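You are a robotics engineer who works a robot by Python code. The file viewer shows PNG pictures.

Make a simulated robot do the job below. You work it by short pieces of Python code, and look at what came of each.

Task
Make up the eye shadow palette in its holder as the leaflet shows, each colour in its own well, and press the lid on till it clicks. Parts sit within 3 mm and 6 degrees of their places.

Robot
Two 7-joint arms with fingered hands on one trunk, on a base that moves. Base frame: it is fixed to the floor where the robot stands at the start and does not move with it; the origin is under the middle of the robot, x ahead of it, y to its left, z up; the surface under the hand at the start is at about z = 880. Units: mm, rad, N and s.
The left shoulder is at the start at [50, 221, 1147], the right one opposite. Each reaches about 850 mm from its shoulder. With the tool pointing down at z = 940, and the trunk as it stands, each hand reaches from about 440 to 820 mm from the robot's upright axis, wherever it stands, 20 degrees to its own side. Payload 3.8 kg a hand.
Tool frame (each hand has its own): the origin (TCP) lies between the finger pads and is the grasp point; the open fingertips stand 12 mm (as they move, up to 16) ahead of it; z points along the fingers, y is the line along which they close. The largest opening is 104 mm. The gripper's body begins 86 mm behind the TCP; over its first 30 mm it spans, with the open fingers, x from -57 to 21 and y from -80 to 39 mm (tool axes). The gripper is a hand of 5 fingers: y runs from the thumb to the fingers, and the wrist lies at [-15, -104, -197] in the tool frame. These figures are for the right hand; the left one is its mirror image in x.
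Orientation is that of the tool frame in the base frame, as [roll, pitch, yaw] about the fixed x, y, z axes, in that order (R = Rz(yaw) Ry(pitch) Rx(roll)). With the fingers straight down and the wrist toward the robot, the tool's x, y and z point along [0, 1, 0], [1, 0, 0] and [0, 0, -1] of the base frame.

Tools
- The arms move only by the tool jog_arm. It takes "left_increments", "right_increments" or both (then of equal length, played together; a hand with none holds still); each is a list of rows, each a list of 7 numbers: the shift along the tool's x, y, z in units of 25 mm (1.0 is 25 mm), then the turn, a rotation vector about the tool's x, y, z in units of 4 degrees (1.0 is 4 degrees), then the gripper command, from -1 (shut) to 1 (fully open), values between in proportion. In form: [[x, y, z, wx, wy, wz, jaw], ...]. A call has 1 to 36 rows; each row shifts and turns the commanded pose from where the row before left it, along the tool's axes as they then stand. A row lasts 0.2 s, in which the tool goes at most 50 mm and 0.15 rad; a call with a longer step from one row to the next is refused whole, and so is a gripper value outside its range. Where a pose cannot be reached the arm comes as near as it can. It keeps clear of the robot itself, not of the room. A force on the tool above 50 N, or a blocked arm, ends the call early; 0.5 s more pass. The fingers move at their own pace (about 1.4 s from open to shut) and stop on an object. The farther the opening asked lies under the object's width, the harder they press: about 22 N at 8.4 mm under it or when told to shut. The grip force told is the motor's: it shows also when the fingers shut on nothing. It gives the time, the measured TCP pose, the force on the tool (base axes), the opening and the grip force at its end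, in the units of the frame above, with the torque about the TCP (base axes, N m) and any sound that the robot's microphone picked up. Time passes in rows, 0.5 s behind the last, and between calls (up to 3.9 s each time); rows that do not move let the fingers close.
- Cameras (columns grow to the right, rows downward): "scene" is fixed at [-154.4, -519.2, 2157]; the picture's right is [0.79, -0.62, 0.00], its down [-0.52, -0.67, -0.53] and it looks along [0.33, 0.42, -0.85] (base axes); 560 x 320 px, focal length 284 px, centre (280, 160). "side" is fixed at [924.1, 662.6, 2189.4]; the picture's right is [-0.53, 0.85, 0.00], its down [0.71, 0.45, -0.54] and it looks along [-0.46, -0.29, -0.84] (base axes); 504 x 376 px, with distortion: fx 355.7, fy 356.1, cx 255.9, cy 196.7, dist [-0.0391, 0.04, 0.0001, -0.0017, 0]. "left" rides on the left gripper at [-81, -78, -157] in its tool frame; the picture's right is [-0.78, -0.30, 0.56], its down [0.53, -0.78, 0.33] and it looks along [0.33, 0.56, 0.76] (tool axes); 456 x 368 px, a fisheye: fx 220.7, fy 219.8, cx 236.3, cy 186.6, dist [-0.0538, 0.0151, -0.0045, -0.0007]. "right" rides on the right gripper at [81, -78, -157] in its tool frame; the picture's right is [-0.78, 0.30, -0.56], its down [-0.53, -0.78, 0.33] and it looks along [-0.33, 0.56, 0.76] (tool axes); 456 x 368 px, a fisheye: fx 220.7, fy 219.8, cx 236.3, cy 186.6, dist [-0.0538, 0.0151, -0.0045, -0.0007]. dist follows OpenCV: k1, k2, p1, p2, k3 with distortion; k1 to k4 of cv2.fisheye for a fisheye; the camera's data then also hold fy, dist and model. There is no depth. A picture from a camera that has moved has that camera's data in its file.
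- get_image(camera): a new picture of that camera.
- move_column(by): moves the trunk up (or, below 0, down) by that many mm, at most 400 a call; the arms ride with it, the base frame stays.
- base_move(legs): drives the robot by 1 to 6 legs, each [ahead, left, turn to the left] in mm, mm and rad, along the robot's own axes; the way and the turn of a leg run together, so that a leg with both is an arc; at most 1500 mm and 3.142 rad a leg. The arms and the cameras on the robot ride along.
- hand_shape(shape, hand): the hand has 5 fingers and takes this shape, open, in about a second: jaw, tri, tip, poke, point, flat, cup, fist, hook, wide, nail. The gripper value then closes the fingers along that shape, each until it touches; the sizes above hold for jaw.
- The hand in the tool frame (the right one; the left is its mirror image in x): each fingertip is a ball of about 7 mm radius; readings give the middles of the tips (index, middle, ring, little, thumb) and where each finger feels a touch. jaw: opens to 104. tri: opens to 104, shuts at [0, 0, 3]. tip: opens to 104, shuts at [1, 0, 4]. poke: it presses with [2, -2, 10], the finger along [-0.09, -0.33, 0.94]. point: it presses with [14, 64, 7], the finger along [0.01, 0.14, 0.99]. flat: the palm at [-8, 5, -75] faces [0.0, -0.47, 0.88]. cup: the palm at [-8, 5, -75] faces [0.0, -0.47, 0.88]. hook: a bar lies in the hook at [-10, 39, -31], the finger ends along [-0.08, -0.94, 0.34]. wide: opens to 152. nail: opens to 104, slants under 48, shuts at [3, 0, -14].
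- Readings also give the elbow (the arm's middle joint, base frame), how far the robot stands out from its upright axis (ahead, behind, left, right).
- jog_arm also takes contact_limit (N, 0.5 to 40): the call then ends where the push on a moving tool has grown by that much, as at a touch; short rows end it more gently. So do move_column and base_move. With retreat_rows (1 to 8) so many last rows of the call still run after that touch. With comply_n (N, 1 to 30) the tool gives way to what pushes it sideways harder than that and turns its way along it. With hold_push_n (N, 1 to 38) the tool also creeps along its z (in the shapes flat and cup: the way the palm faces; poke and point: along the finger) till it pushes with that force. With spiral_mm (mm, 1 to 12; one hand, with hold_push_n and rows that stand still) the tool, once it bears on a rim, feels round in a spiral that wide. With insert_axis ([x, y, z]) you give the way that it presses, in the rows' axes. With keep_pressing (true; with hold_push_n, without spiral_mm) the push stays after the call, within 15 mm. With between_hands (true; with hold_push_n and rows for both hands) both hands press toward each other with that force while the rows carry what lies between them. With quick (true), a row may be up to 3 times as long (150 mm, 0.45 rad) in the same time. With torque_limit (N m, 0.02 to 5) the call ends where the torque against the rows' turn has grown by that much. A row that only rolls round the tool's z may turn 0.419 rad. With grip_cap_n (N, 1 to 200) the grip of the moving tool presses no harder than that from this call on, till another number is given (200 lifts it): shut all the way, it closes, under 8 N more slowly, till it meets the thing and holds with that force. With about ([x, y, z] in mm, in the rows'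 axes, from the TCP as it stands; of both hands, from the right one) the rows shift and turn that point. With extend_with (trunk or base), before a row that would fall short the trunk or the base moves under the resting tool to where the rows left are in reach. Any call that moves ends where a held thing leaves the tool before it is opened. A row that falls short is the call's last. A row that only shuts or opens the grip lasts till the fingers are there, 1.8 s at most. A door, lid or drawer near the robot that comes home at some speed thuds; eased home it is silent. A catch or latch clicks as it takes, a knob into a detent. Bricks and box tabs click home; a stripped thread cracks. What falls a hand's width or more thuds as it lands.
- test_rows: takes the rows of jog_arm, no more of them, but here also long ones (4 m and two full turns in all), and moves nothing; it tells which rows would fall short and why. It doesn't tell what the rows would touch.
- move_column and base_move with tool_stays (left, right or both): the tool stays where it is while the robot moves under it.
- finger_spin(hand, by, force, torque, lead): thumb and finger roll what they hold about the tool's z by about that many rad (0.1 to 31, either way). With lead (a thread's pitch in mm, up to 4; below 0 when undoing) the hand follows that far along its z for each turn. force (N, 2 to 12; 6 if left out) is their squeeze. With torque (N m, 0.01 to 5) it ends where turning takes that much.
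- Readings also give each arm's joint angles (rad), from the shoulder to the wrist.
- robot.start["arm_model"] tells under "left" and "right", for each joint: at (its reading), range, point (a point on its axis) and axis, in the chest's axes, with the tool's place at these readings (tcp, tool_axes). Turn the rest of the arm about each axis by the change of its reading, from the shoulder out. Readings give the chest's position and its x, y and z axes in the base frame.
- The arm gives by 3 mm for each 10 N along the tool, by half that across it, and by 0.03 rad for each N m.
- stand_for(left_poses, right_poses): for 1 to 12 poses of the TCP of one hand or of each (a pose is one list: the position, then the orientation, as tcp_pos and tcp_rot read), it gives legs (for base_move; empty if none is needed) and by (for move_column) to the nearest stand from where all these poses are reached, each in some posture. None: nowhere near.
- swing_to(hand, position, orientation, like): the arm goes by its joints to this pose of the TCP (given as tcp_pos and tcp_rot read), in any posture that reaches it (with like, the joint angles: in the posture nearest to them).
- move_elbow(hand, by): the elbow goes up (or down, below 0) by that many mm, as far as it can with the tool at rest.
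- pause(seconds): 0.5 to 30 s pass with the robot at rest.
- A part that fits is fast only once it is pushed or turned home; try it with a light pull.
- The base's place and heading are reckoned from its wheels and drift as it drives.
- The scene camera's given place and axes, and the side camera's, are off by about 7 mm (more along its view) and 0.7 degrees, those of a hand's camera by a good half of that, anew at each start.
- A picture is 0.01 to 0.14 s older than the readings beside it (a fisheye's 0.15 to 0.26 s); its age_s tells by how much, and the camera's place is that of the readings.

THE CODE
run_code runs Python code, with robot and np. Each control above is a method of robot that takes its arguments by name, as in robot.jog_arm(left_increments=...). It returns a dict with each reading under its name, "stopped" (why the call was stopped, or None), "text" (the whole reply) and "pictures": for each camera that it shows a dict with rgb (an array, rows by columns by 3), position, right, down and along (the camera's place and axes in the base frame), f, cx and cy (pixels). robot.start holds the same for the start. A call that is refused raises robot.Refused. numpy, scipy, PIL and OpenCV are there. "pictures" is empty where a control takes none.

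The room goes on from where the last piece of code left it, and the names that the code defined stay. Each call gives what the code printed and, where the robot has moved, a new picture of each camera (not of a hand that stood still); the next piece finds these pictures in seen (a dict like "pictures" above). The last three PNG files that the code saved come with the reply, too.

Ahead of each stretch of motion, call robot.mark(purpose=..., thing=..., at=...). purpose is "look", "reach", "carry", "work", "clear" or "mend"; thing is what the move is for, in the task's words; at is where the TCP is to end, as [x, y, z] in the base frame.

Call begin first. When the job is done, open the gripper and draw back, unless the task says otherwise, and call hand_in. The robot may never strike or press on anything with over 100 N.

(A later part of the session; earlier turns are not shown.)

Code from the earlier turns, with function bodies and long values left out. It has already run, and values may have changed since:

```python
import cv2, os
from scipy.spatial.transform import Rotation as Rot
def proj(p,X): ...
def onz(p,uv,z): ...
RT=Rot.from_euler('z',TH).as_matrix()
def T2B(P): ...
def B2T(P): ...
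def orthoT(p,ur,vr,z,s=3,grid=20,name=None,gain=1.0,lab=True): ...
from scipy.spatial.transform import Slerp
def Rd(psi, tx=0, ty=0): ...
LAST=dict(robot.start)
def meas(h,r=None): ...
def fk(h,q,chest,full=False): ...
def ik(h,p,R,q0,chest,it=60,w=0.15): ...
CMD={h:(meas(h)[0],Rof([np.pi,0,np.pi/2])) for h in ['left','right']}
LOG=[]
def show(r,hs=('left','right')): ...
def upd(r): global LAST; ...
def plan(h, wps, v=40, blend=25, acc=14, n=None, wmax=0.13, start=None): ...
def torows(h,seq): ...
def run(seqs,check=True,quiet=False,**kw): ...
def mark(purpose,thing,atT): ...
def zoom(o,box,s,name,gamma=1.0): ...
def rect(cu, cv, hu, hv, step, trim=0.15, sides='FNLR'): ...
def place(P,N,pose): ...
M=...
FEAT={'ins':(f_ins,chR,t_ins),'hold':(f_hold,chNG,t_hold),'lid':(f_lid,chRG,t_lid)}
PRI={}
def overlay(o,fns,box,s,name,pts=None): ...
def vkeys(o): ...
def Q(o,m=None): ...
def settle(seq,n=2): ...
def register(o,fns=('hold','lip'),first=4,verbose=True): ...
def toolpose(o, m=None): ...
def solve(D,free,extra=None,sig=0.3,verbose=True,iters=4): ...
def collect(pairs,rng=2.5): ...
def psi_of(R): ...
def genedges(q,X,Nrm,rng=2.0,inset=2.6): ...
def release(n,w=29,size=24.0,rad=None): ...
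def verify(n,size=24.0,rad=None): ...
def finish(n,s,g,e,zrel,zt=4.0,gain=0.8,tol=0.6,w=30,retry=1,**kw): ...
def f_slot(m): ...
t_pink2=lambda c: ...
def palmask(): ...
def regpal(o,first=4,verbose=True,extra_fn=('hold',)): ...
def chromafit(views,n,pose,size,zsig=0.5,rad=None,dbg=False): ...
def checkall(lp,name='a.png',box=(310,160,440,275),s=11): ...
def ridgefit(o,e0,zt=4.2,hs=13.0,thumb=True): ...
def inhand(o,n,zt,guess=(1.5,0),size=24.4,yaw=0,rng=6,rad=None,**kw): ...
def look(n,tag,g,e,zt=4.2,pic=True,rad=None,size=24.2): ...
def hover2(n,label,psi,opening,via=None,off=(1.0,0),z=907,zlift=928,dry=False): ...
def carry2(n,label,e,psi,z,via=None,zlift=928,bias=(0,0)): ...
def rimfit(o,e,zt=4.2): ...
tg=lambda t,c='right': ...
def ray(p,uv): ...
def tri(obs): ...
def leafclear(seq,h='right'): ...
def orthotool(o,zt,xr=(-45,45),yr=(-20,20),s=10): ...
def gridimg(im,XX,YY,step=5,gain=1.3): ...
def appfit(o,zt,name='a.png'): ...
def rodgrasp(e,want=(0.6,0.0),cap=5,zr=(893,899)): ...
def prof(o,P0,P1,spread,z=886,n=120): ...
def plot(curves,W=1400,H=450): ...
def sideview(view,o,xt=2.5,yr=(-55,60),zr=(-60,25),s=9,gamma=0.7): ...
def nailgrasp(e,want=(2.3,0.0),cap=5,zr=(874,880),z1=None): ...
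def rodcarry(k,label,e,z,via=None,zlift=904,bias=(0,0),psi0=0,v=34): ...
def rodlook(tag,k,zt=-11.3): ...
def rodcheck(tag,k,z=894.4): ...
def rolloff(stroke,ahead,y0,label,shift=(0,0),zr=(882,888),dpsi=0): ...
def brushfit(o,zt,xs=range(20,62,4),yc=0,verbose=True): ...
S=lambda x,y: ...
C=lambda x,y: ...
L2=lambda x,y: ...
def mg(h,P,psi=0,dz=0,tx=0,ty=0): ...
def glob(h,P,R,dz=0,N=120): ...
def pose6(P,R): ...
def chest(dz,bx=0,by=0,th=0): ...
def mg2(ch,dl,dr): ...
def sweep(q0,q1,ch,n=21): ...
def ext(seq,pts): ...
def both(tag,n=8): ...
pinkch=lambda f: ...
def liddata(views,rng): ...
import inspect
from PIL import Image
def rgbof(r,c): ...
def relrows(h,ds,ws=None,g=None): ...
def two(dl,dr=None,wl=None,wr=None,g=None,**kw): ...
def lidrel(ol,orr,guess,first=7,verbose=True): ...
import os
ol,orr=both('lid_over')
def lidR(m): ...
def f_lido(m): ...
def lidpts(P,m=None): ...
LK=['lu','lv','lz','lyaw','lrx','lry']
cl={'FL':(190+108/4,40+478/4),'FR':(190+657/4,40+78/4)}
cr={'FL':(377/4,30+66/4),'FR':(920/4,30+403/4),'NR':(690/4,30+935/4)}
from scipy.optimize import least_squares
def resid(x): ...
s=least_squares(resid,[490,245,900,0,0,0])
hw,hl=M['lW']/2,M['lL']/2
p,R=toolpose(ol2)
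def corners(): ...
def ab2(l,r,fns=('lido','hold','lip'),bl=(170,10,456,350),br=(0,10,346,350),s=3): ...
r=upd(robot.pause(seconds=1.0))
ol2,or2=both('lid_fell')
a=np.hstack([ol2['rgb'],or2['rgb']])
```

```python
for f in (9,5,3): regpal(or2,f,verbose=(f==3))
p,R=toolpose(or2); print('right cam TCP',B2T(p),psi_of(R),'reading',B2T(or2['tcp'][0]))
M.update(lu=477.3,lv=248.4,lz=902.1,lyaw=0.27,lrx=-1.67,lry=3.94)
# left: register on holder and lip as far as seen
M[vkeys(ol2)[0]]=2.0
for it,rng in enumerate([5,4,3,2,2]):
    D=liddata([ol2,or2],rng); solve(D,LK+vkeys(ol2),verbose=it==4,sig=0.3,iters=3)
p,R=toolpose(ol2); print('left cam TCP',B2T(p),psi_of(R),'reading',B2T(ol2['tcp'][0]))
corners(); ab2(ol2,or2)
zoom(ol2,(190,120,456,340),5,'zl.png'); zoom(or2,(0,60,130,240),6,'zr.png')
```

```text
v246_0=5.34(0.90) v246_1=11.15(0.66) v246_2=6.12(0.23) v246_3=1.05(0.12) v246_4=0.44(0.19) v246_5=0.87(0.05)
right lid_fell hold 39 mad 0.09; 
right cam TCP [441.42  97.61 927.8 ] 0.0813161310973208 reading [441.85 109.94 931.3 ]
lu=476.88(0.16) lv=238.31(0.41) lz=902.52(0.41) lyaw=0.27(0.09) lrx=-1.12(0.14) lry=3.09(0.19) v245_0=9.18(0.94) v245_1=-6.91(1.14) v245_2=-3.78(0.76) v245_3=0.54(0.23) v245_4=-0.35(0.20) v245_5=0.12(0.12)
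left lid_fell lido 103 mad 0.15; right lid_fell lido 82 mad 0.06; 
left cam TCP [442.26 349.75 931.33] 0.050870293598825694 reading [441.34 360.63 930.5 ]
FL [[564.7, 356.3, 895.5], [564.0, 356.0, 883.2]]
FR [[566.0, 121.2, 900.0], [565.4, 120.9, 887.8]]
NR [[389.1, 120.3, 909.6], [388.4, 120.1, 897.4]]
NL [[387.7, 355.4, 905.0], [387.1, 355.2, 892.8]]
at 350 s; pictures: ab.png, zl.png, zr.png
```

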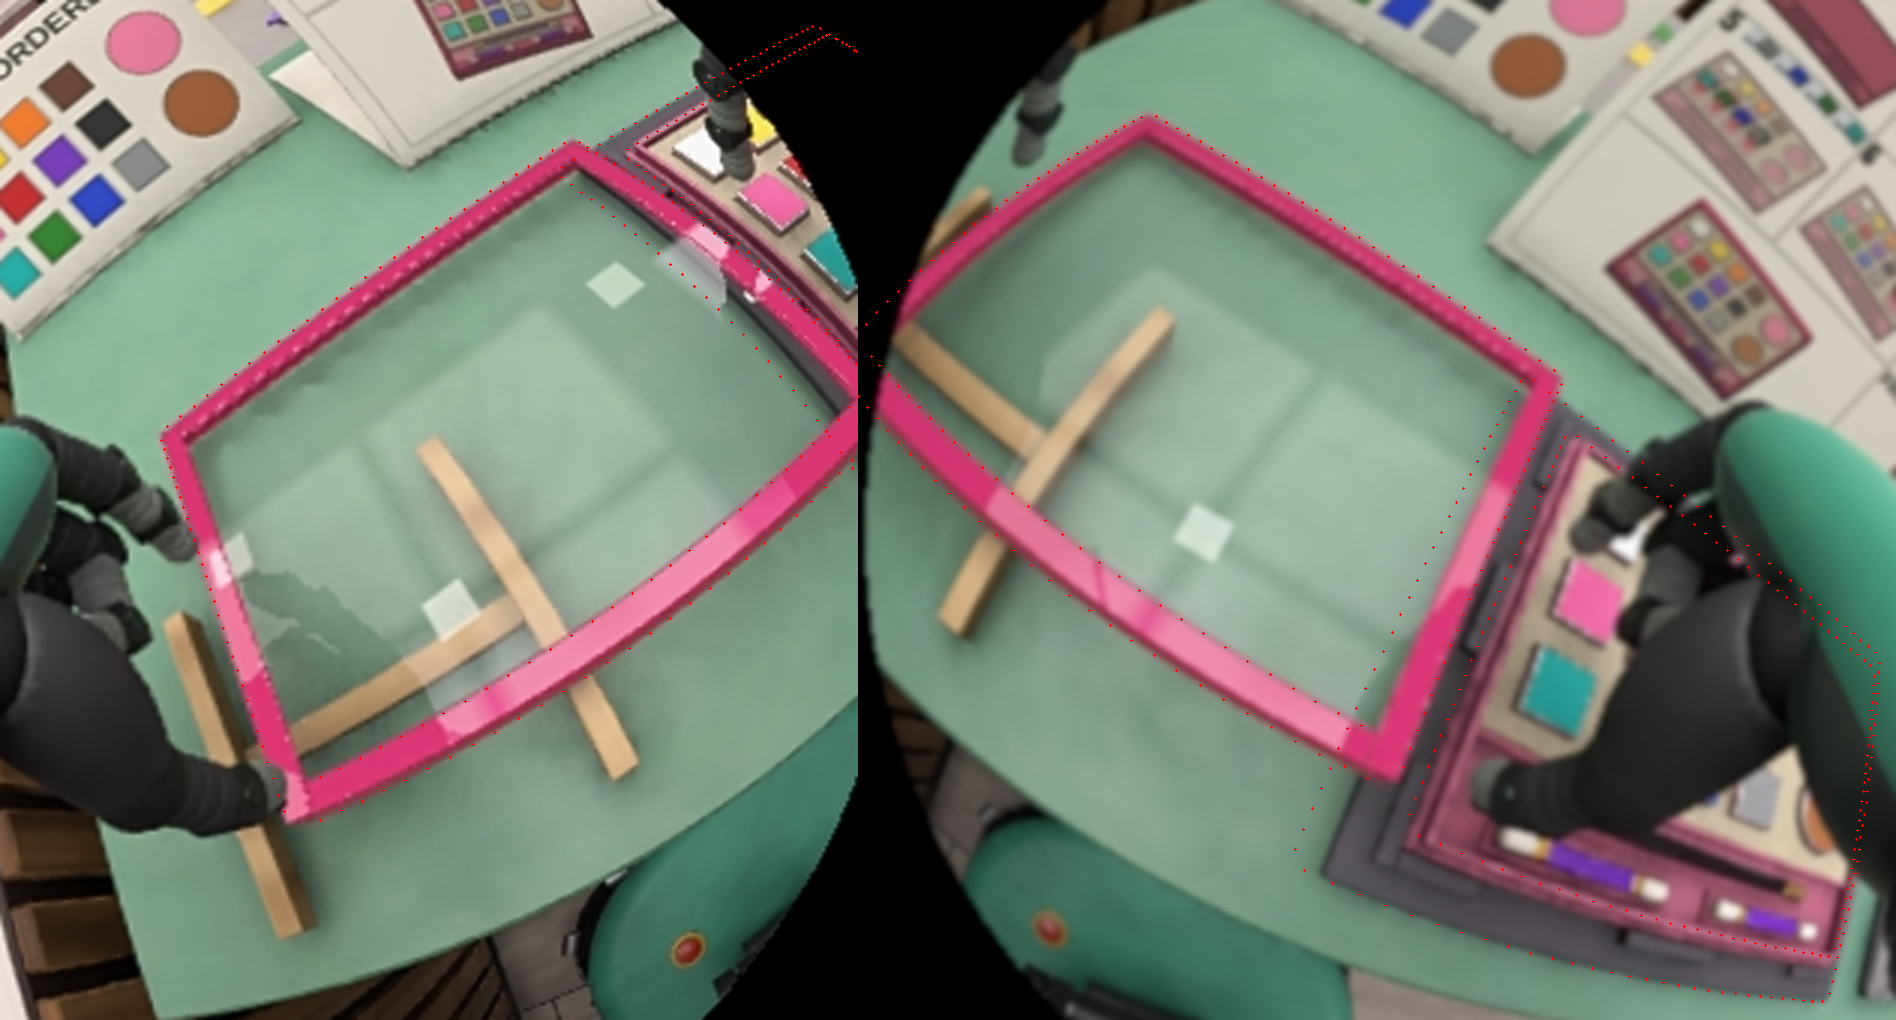

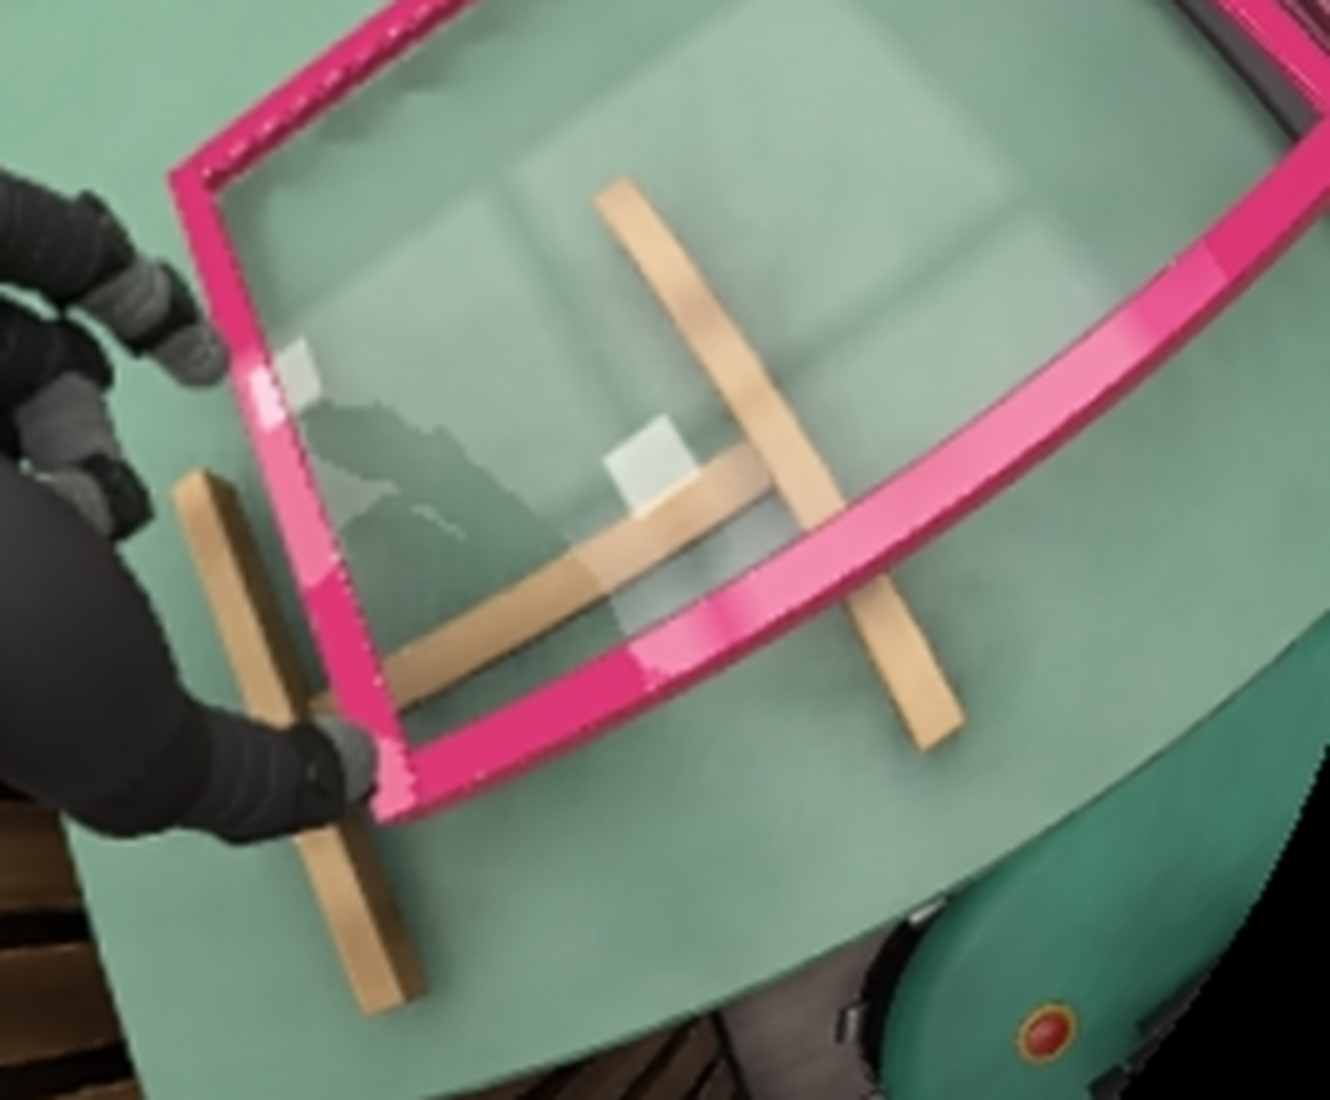

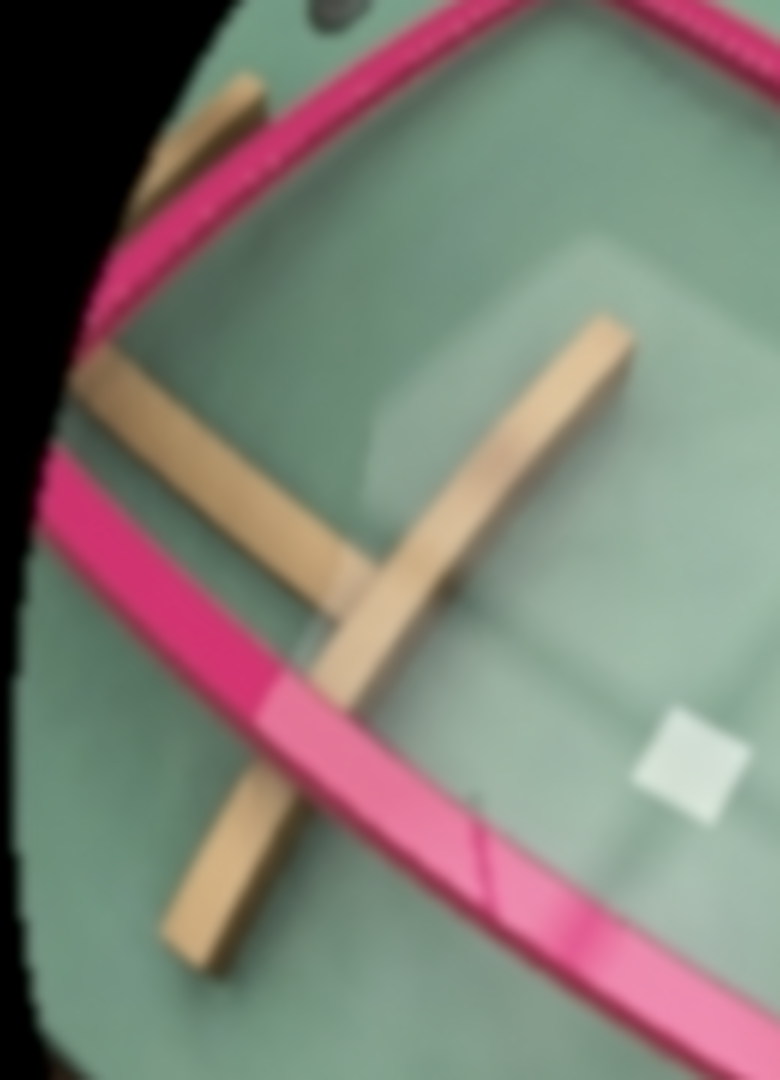

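```python
def setview(o,dT):
    # start the view's correction from a shift in table axes
    C=np.array([o['right'],o['down'],o['along']])
    for k in vkeys(o): M[k]=0.0
    best=None
    p0=Q(o)['position']; J=[]
    for k in vkeys(o)[:3]:
        M[k]=1.0; J.append(Q(o)['position']-p0); M[k]=0.0
    x=np.linalg.solve(np.array(J).T,T2B(np.array(dT,float)))
    for k,v in zip(vkeys(o)[:3],x): M[k]=float(v)
setview(or2,(-0.5,-3.5,-1.8)); setview(ol2,(1,-3,0))
register(or2,('hold','lip'),2.5)
p,R=toolpose(or2); print('right cam TCP',B2T(p),psi_of(R),'reading',B2T(or2['tcp'][0]))
M.update(lu=477.3,lv=246.5,lz=902.1,lyaw=0.27,lrx=-1.67,lry=3.94)
for it,rng in enumerate([4,3,2,2]):
    D=liddata([ol2,or2],rng)+collect([(ol2,'hold'),(ol2,'lip'),(or2,'hold'),(or2,'lip')],2); solve(D,LK+vkeys(ol2)+vkeys(or2),verbose=it==3,sig=0.3,iters=3)
for o in (ol2,or2):
    p,R=toolpose(o); print(o['cam'],'cam TCP',B2T(p),psi_of(R),'reading',B2T(o['tcp'][0]))
corners(); ab2(ol2,or2,('lido','hold','lip','pal'))
```

```text
v246_0=-3.14(0.61) v246_1=2.07(0.53) v246_2=2.18(0.27) v246_3=0.30(0.10) v246_4=0.63(0.14) v246_5=0.12(0.05)
right lid_fell hold 39 mad 0.16; right lid_fell lip 56 mad 0.31; 
right cam TCP [441.84 108.36 929.15] 0.17600086090104147 reading [441.85 109.94 931.3 ]
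lu=476.91(0.23) lv=249.02(0.40) lz=901.46(0.55) lyaw=0.40(0.10) lrx=-1.70(0.16) lry=3.64(0.19) v245_0=0.15(0.88) v245_1=-0.88(0.66) v245_2=1.84(0.58) v245_3=0.33(0.13) v245_4=0.12(0.18) v245_5=-0.22(0.10) v246_0=-2.61(0.55) v246_1=1.70(0.49) v246_2=1.90(0.25) v246_3=0.26(0.09) v246_4=0.50(0.12) v246_5=0.13(0.05)
left lid_fell lido 103 mad 0.12; right lid_fell lido 79 mad 0.10; left lid_fell hold 10 mad 0.25; left lid_fell lip 23 mad 0.12; right lid_fell hold 39 mad 0.18; right lid_fell lip 57 mad 0.34; 
left cam TCP [442.17 360.79 928.95] 0.2669136166852078 reading [441.34 360.63 930.5 ]
right cam TCP [441.89 108.5  929.52] 0.18766133264908105 reading [441.85 109.94 931.3 ]
FL [[564.3, 367.1, 892.3], [563.5, 366.8, 880.1]]
FR [[566.4, 132.1, 899.3], [565.6, 131.7, 887.1]]
NR [[389.5, 130.9, 910.6], [388.8, 130.5, 898.4]]
NL [[387.5, 365.9, 903.6], [386.7, 365.5, 891.4]]
at 350 s; pictures: ab.png
```

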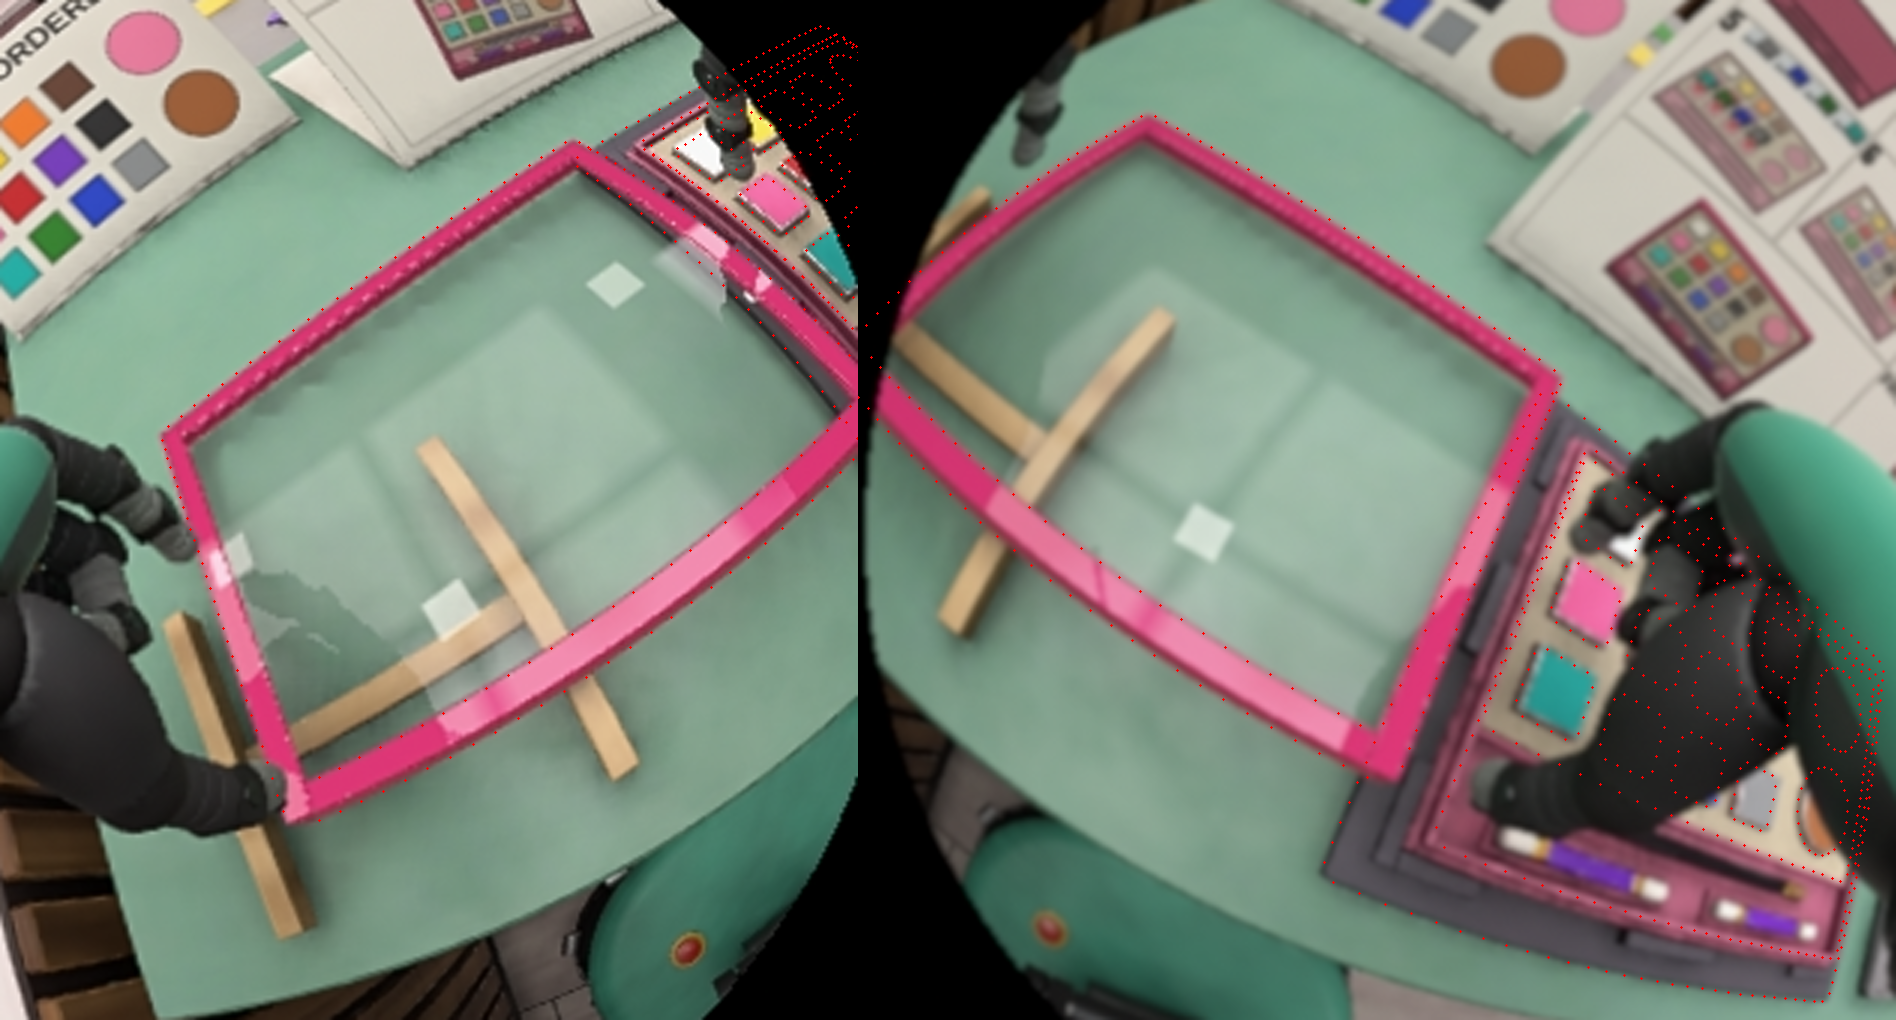

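```python
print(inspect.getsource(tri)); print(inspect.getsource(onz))
def zl(x,y): return (190+x/5-0.5,120+y/5-0.5)
def zr(x,y): return (0+x/6-0.5,60+y/6-0.5)
prs={'Rbar far L':(zl(593,198),zr(603,312)),'Rbar far R':(zl(630,174),zr(636,334)),'Rbar near L':(zl(925,753),zr(160,932)),'Rbar near R':(zl(964,720),zr(203,973)),
     'cross far':(zl(746,438),zr(378,568)),'cross near':(zl(776,488),zr(338,622))}
for k,(a,b) in prs.items():
    t=tri([(Q(ol2),a),(Q(or2),b)]); t0=t[0] if isinstance(t,tuple) else t
    print(k,B2T(t0),t[1] if isinstance(t,tuple) else '')
for k,uv in {'Lbar far L':zl(171,490),'Lbar far R':zl(204,468),'Lbar near L':zl(370,1015),'Lbar near R':zl(406,1002)}.items():
    print(k,B2T(onz(Q(ol2),uv,894.5)))
for k,uv in {'Lbar far R bottom':zl(236,490),'Lbar near R bottom':zl(428,988)}.items():
    print(k,B2T(onz(Q(ol2),uv,879.5)))
a=orthoT(Q(ol2),(330,590),(200,440),894.5,s=4,grid=20,name='ol.png')
b=orthoT(Q(or2),(330,590),(60,220),889,s=4,grid=20,name='or.png')
```

```text
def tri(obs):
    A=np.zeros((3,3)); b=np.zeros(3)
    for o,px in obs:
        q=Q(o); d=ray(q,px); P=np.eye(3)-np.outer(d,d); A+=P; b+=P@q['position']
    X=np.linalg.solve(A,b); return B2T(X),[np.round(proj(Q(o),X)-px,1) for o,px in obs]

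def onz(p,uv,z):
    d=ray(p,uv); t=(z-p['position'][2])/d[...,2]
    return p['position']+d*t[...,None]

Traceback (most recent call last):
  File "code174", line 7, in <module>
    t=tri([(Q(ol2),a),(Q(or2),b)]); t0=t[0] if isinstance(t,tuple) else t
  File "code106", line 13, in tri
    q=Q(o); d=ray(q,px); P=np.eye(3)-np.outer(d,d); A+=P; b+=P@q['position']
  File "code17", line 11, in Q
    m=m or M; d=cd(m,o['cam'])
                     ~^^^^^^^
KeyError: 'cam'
at 350 s; pictures: none, as the robot has not moved
```

```python
for k,(a,b) in prs.items():
    t=tri([(ol2,np.array(a)),(or2,np.array(b))]); print(k,t)
for k,uv in {'Lbar far L':zl(171,490),'Lbar far R':zl(204,468),'Lbar near L':zl(370,1015),'Lbar near R':zl(406,1002)}.items():
    print(k,B2T(onz(Q(ol2),np.array(uv),894.5)))
for k,uv in {'Lbar far R bottom':zl(236,490),'Lbar near R bottom':zl(428,988)}.items():
    print(k,B2T(onz(Q(ol2),np.array(uv),879.5)))
a=orthoT(Q(ol2),(330,590),(200,440),894.5,s=4,grid=20,name='ol.png')
b=orthoT(Q(or2),(330,590),(60,220),889,s=4,grid=20,name='or.png')
```

```text
Rbar far L (array([486.54, 278.04, 889.86]), [array([-0.1, -0.1]), array([-0.1,  0.1])])
Rbar far R (array([485.08, 268.6 , 892.34]), [array([-0.1, -0.2]), array([-0.1,  0.2])])
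Rbar near L (array([356.18, 272.82, 889.87]), [array([-0.2, -0.4]), array([-0.2,  0.4])])
Rbar near R (array([356.78, 263.97, 886.74]), [array([0.2, 0.4]), array([ 0.2, -0.3])])
cross far (array([423.9 , 276.45, 890.4 ]), [array([0.1, 0.1]), array([ 0.1, -0.1])])
cross near (array([412.62, 276.01, 890.62]), [array([0., 0.]), array([ 0., -0.])])
Lbar far L [478.54 391.99 894.5 ]
Lbar far R [478.94 382.05 894.5 ]
Lbar near L [352.41 385.81 894.5 ]
Lbar near R [352.84 377.55 894.5 ]
Lbar far R bottom [478.11 383.78 879.5 ]
Lbar near R bottom [353.6  379.55 879.5 ]
at 350 s; pictures: ol.png, or.png
```

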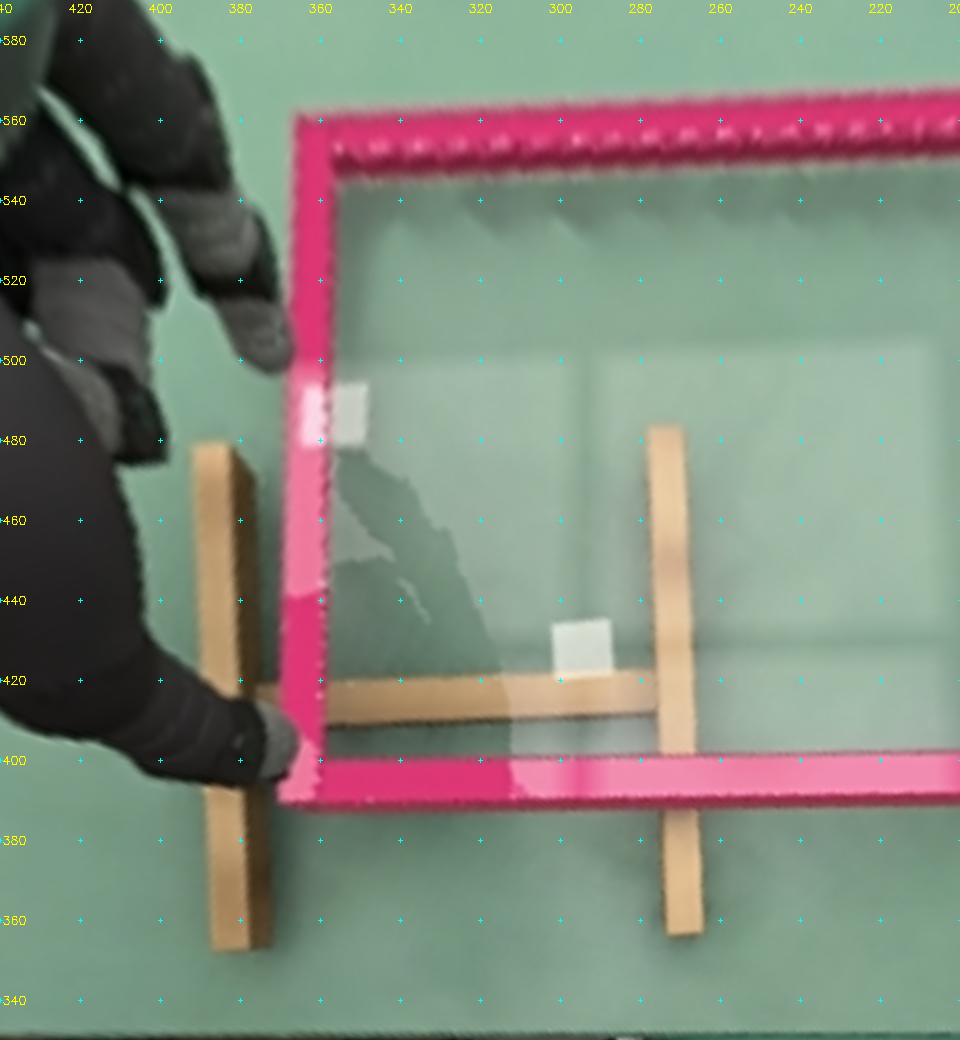

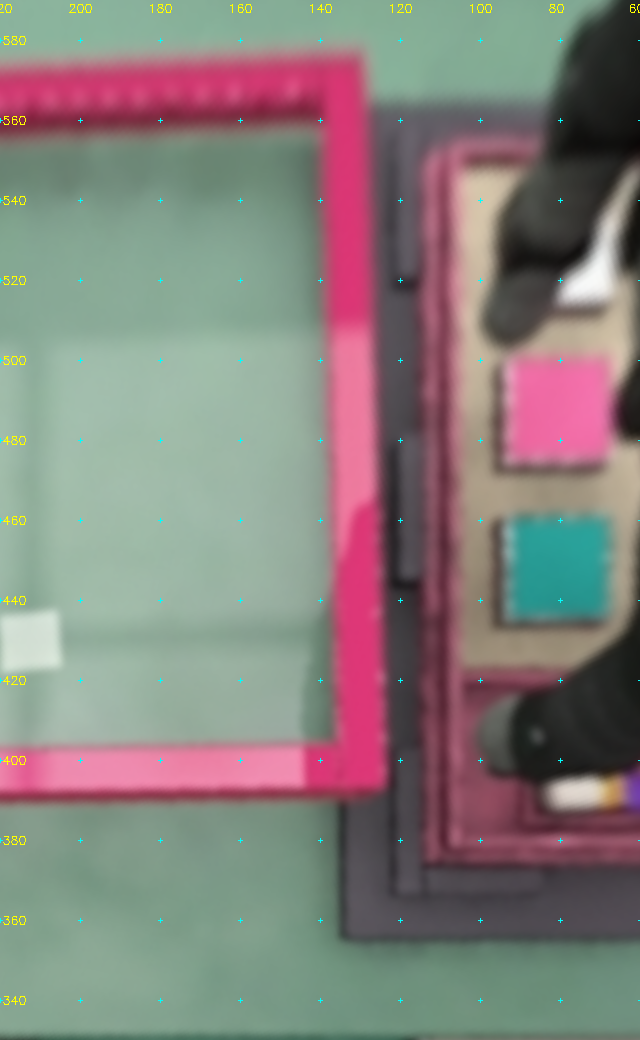

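```python
ol3,or3=both('lid_fell2',16)
for a_,b_ in ((ol3,ol2),(or3,or2)):
    for k1,k2 in zip(vkeys(a_),vkeys(b_)): M[k1]=M[k2]
a=zoom(ol3,(330,40,456,170),9,'zl.png'); b=zoom(or3,(150,115,260,310),7,'zr.png')
im=Image.fromarray(np.hstack([cv2.resize(ol3['rgb'][135:185,210:260],None,fx=14,fy=14,interpolation=cv2.INTER_CUBIC),cv2.resize(or3['rgb'][35:85,72:122],None,fx=14,fy=14,interpolation=cv2.INTER_CUBIC)])); im.save('fl.png')
```

```text
at 350 s; pictures: zl.png, zr.png, fl.png
```

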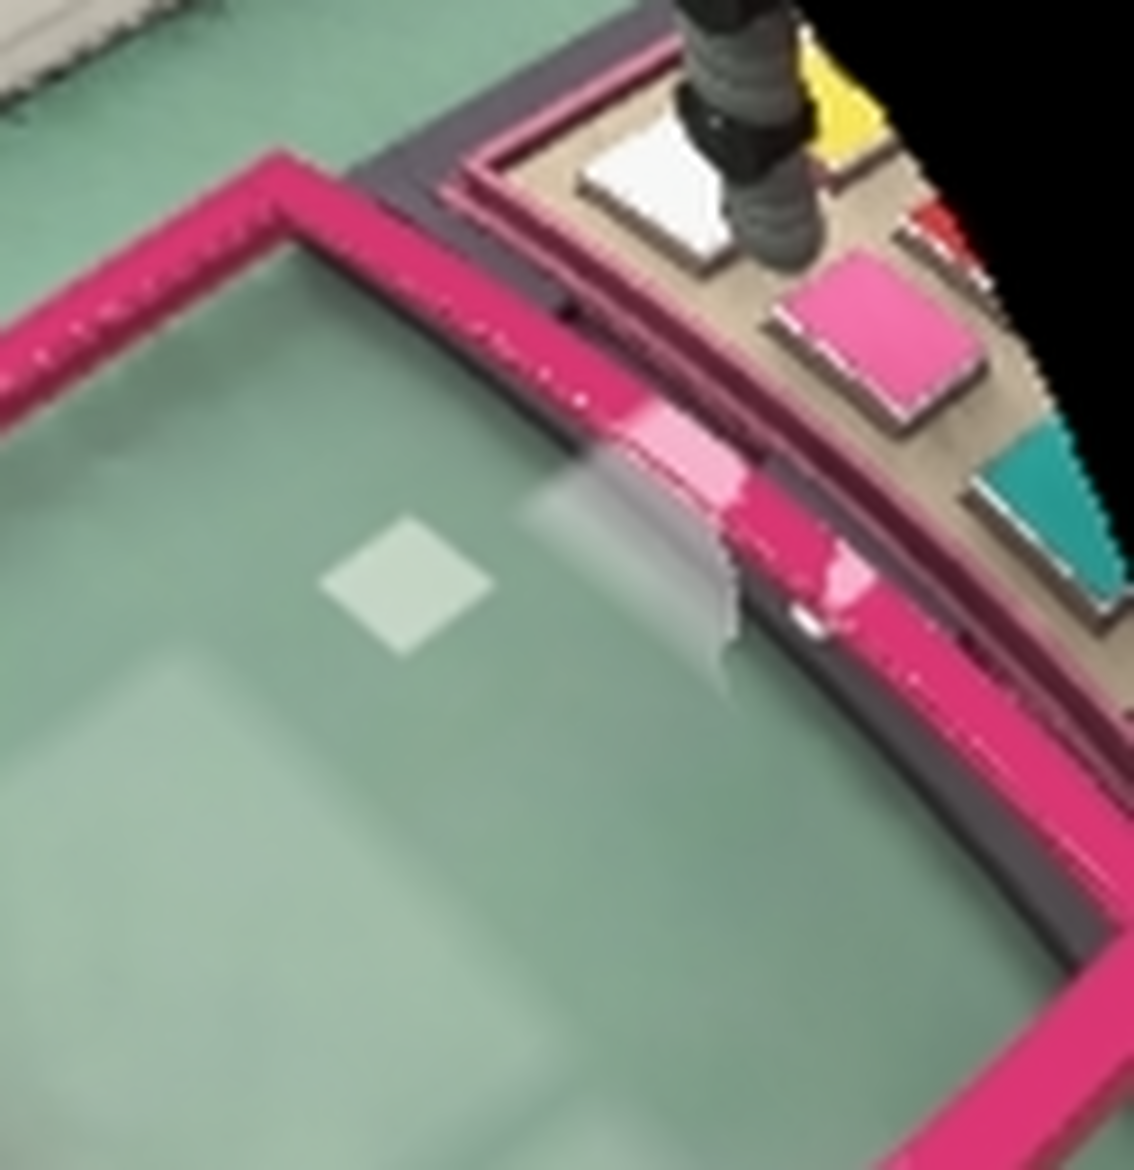

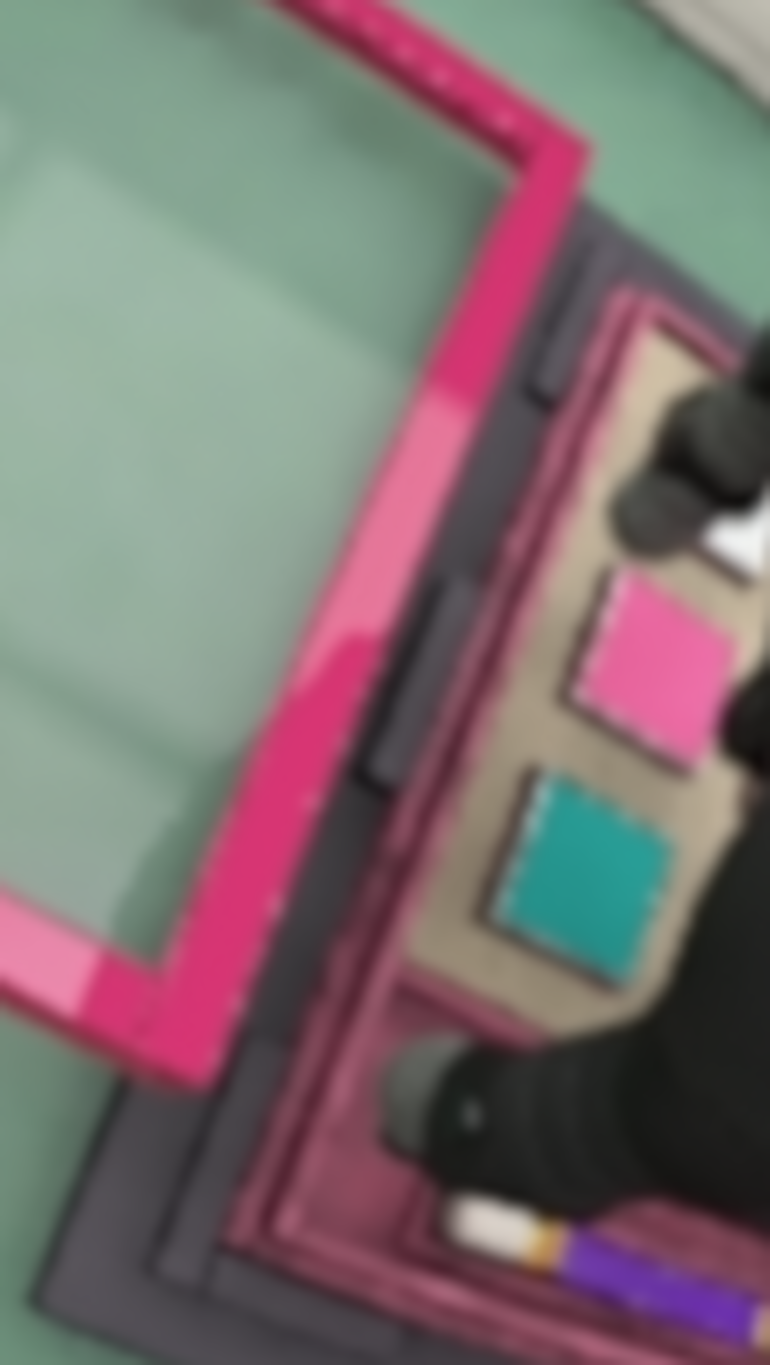

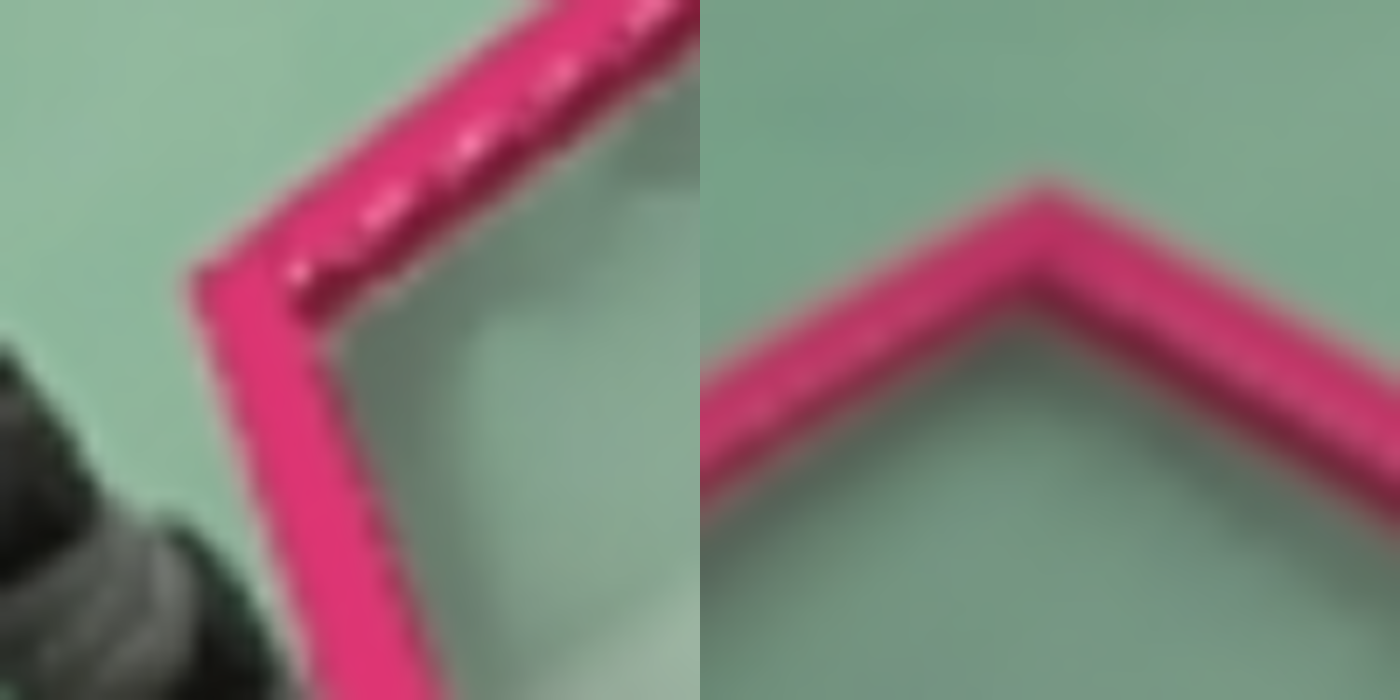

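```python
am=robot.start['arm_model']
for h in ('left','right'):
    x=am[h]; print(h,type(x), list(x) if isinstance(x,dict) else len(x))
    print(str(x)[:1500])
seen_=set()
for e in LOG:
    for h in ('left','right'):
        if e.get(h+'_shape')=='tip' and e.get(h+'_gripper_width',99)<6:
            key=(h,round(e['time']/4))
            if key in seen_: continue
            seen_.add(key); print(e['time'],h,e[h+'_gripper_width'],e[h+'_grip_force'],e[h+'_fingertips'][0],e[h+'_fingertips'][4],e[h+'_ft_force'],e.get(h+'_touch'))
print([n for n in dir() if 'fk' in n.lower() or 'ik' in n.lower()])
```

```text
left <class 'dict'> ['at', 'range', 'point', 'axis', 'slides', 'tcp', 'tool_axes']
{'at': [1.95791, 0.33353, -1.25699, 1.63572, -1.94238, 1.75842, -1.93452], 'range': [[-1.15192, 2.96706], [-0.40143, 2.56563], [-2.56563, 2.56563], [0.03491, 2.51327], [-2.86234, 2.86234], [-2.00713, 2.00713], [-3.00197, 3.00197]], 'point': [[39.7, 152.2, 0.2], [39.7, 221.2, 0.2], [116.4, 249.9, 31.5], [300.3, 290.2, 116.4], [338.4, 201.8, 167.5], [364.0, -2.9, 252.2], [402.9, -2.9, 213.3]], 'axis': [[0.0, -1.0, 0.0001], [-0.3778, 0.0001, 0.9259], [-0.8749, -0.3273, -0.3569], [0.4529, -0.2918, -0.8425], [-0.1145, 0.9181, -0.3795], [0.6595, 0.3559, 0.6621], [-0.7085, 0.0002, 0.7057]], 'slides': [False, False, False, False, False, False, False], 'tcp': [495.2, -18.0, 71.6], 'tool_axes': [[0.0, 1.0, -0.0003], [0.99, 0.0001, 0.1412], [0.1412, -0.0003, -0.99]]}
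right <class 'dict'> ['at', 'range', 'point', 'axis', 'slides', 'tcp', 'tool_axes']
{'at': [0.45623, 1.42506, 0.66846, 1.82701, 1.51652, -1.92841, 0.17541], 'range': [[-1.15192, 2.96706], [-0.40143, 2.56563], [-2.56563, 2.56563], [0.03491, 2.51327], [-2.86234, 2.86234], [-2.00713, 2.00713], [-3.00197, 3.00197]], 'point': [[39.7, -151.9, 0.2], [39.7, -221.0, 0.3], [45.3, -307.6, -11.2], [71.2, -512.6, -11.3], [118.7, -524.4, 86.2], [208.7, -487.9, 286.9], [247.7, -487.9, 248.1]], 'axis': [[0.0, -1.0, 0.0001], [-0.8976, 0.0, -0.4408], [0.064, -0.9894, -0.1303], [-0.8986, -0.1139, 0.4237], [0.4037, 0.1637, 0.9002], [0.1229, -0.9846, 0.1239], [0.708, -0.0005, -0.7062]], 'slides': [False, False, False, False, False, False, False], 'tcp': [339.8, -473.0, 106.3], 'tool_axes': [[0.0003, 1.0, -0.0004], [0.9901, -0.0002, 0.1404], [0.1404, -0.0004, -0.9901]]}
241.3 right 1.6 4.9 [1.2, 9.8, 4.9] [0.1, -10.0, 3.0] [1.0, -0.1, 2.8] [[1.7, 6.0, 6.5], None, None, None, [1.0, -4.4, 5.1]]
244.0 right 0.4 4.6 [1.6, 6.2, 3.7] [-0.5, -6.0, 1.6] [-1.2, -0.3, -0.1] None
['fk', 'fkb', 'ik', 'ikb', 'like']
at 350 s; pictures: none, as the robot has not moved
```

```python
chest=(np.array(LAST['chest position'],float),np.array(LAST['chest axes'],float).T)
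for h in ('left','right'):
    p,R=fk(h,LAST[h+'_joint angles'],chest); print(h,B2T(p),B2T(meas(h)[0]))
def Rtilt(h,tilt,pitch=0.0,psi=0.27):
    s=-1 if h=='left' else 1    # about u: fingers point toward the lid
    RTt=Rot.from_euler('y',pitch,degrees=True).as_matrix()@Rot.from_euler('x',s*tilt,degrees=True).as_matrix()
    return RT@RTt@RT.T@Rd(psi)
for h in ('left','right'): print(h,'z axis in T',B2T(Rtilt(h,20,3.6)[:,2]),'y',B2T(Rtilt(h,20,3.6)[:,1]))
def track(h,poses,q,w=0.02):
    out=[]
    for p,R in poses:
        q,err,mg,P=ik(h,T2B(p),R,q,chest,it=12,w=w); out.append((q.copy(),err,mg,P))
    return out
for tilt in (0,20,30):
  for h,v0,v1 in (('left',373,119),('right',125,-129)):
    p0,R0=meas(h); R1=Rtilt(h,tilt); sl_=Slerp([0,1],Rot.from_matrix([R0,R1]))
    poses=[(B2T(p0)*(1-a)+a*np.array([477,v0,920]),sl_(a).as_matrix()) for a in np.linspace(0,1,6)]
    poses+=[(np.array([477-14*a,v0+(v1-v0)*a,920]),R1) for a in np.linspace(0,1,26)[1:]]
    o=track(h,poses,np.array(LAST[h+'_joint angles']))
    qs=np.array([x[0] for x in o]); dq=np.abs(np.diff(qs[5:],axis=0)).max(1)
    print(tilt,h,'maxerr %.1f'%max(x[1] for x in o),'min margin %.2f'%min(x[2] for x in o),'max dq/10mm %.3f'%dq.max(),'start',qs[5].round(2),'end',qs[-1].round(2))
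```

```text
left [440.31 361.73 930.37] [441.34 360.63 930.5 ]
right [440.93 111.2  931.83] [441.85 109.94 931.3 ]
left z axis in T [-0.06 -0.34 -0.94] y [ 1.    0.   -0.06]
right z axis in T [-0.06  0.34 -0.94] y [ 1.    0.   -0.06]
0 left maxerr 0.0 min margin 0.17 max dq/10mm 0.031 start [ 1.09  1.03 -1.54  1.85 -2.51  0.85 -2.1 ] end [ 1.11  0.38 -1.62  1.73 -2.69  1.29 -1.72]
0 right maxerr 0.0 min margin 0.40 max dq/10mm 0.035 start [ 0.46  0.32 -0.87  1.81 -0.   -1.49  1.01] end [ 0.02  1.1  -0.44  2.11  0.43 -1.06  0.96]
20 left maxerr 0.0 min margin 0.16 max dq/10mm 0.052 start [ 1.08  1.12 -1.55  1.75 -2.08  0.48 -2.31] end [ 0.96  0.56 -1.48  1.81 -2.7   0.94 -1.68]
20 right maxerr 0.0 min margin 0.45 max dq/10mm 0.038 start [ 0.3   0.45 -0.72  1.9   0.18 -1.16  1.08] end [-0.19  1.24 -0.27  2.03  0.77 -0.61  0.95]
30 left maxerr 0.0 min margin 0.18 max dq/10mm 0.091 start [ 1.08  1.14 -1.59  1.67 -1.6   0.33 -2.69] end [ 0.87  0.63 -1.41  1.8  -2.68  0.75 -1.68]
30 right maxerr 0.0 min margin 0.45 max dq/10mm 0.051 start [ 0.22  0.5  -0.66  1.91  0.28 -0.97  1.1 ] end [-0.2   1.33 -0.34  1.95  1.05 -0.36  0.85]
at 350 s; pictures: none, as the robot has not moved
```

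```python
TILT=15
BALL={'right':np.array([0.7,0,3.5]),'left':np.array([-0.7,0,3.5])}
def ball2tcp(h,bT,R): return np.array(bT,float)-B2T(R@BALL[h])
def ballof(o):
    p,R=toolpose(o); return B2T(p+R@BALL[o['cam']])
for o in (ol2,or2): CMD[o['cam']]=(toolpose(o)[0],CMD[o['cam']][1])
Rg={h:Rtilt(h,TILT,3.6,0.27+0.4) for h in ('left','right')}
hov={h:lidpts([[0,s*(M['lL']/2+6.7+2.2),-6.0]])[0]+[0,0,16] for h,s in (('left',1),('right',-1))}
print(hov)
seqs={}
for h in ('left','right'):
    e=ball2tcp(h,hov[h],Rg[h]); s0=B2T(CMD[h][0])
    seqs[h]=plan(h,[((s0+e)/2+[0,0,6],None,None),(e,Rg[h],None)],n=9,v=12,acc=4,blend=12)
    sl_=Slerp([0,1],Rot.from_matrix([CMD[h][1],Rg[h]])); n=len(seqs[h]); aa=np.linspace(0,1,n+1)[1:]; aa=aa*aa*(3-2*aa)
    seqs[h]=[(p,sl_(a).as_matrix(),-1.0) for (p,_,_),a in zip(seqs[h],aa)]
    print(h,[B2T(x[0]).round(0).tolist() for x in seqs[h]])
print(robot.test_rows(**{h+'_increments':torows(h,s) for h,s in seqs.items()})['text'])
mark('mend','lid',ball2tcp('right',hov['right'],Rg['right']))
r=upd(robot.hand_shape(shape='tip',hand='right'))
r=run({h:settle(s,3) for h,s in seqs.items()},grip_cap_n=10)
ol,orr=both('lid_hov2',12)
a=np.hstack([ol['rgb'],orr['rgb']]); Image.fromarray(a).resize((1824,736),Image.LANCZOS).save('hands.png')
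```

```text
{'left': array([475.42, 375.24, 907.72]), 'right': array([477.64, 122.43, 915.23])}
left [[444.0, 362.0, 929.0], [448.0, 364.0, 928.0], [454.0, 367.0, 927.0], [460.0, 369.0, 924.0], [465.0, 372.0, 921.0], [469.0, 374.0, 917.0], [472.0, 375.0, 914.0], [475.0, 376.0, 912.0], [476.0, 377.0, 911.0]]
right [[444.0, 109.0, 930.0], [448.0, 111.0, 930.0], [455.0, 113.0, 930.0], [461.0, 115.0, 929.0], [466.0, 117.0, 926.0], [471.0, 118.0, 923.0], [474.0, 120.0, 921.0], [477.0, 120.0, 919.0], [478.0, 121.0, 918.0]]
every row is in reach
left fingertips at the last pose, as now bent (base frame): [[625.0, 135.0, 906.0], [593.0, 173.0, 956.0], [598.0, 190.0, 961.0], [602.0, 202.0, 964.0], [545.0, 170.0, 913.0]]
right fingertips at the last pose, as now bent (base frame): [[526.0, -98.0, 915.0], [477.0, -100.0, 964.0], [467.0, -116.0, 969.0], [461.0, -127.0, 972.0], [447.0, -63.0, 921.0]]
t 354.2 stopped None
left T [473.8 378.9 912.3] psi 0.5 ztilt [ -3.7 -14.9] err [-1.8  2.   1.4] [-0.09  0.24 -0.16] F [ 1.1 -0.3  0.1] M [-0.04  0.02  0.  ] w 0.8 gf 0.0
   tips [[-0.4, 5.6, 4.6], [8.6, -3.9, -47.0], [24.9, -7.0, -56.2], [35.3, -8.4, -62.7], [-0.1, -10.7, 3.4]] q [1.08, 1.089, -1.531, 1.744, -2.119, 0.613, -2.306]
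right T [478.1 124.1 920.9] psi 0.4 ztilt [-3.  14.8] err [0.3 3.2 2.5] [-0.   -0.46 -0.23] F [-0.1  0.5  0.2] M [-0.01  0.03  0.01] w 20.1 gf 0.1
   tips [[-0.9, 12.7, 4.1], [-10.0, -3.5, -46.9], [-25.3, -6.9, -55.8], [-37.4, -8.0, -61.9], [0.4, -24.3, 3.1]] q [0.353, 0.396, -0.724, 1.868, 0.19, -1.29, 1.021]
    left_mean force: [-0.22, -0.03, 0.01] | right_mean force: [0.37, -0.14, -0.01] | left joints allow a turn about the tool's z of: [0.175, -2.967] | right joints allow a turn about the tool's z of: [1.222, -3.665]
at 355 s; pictures: scene, right, left, side, hands.png
```

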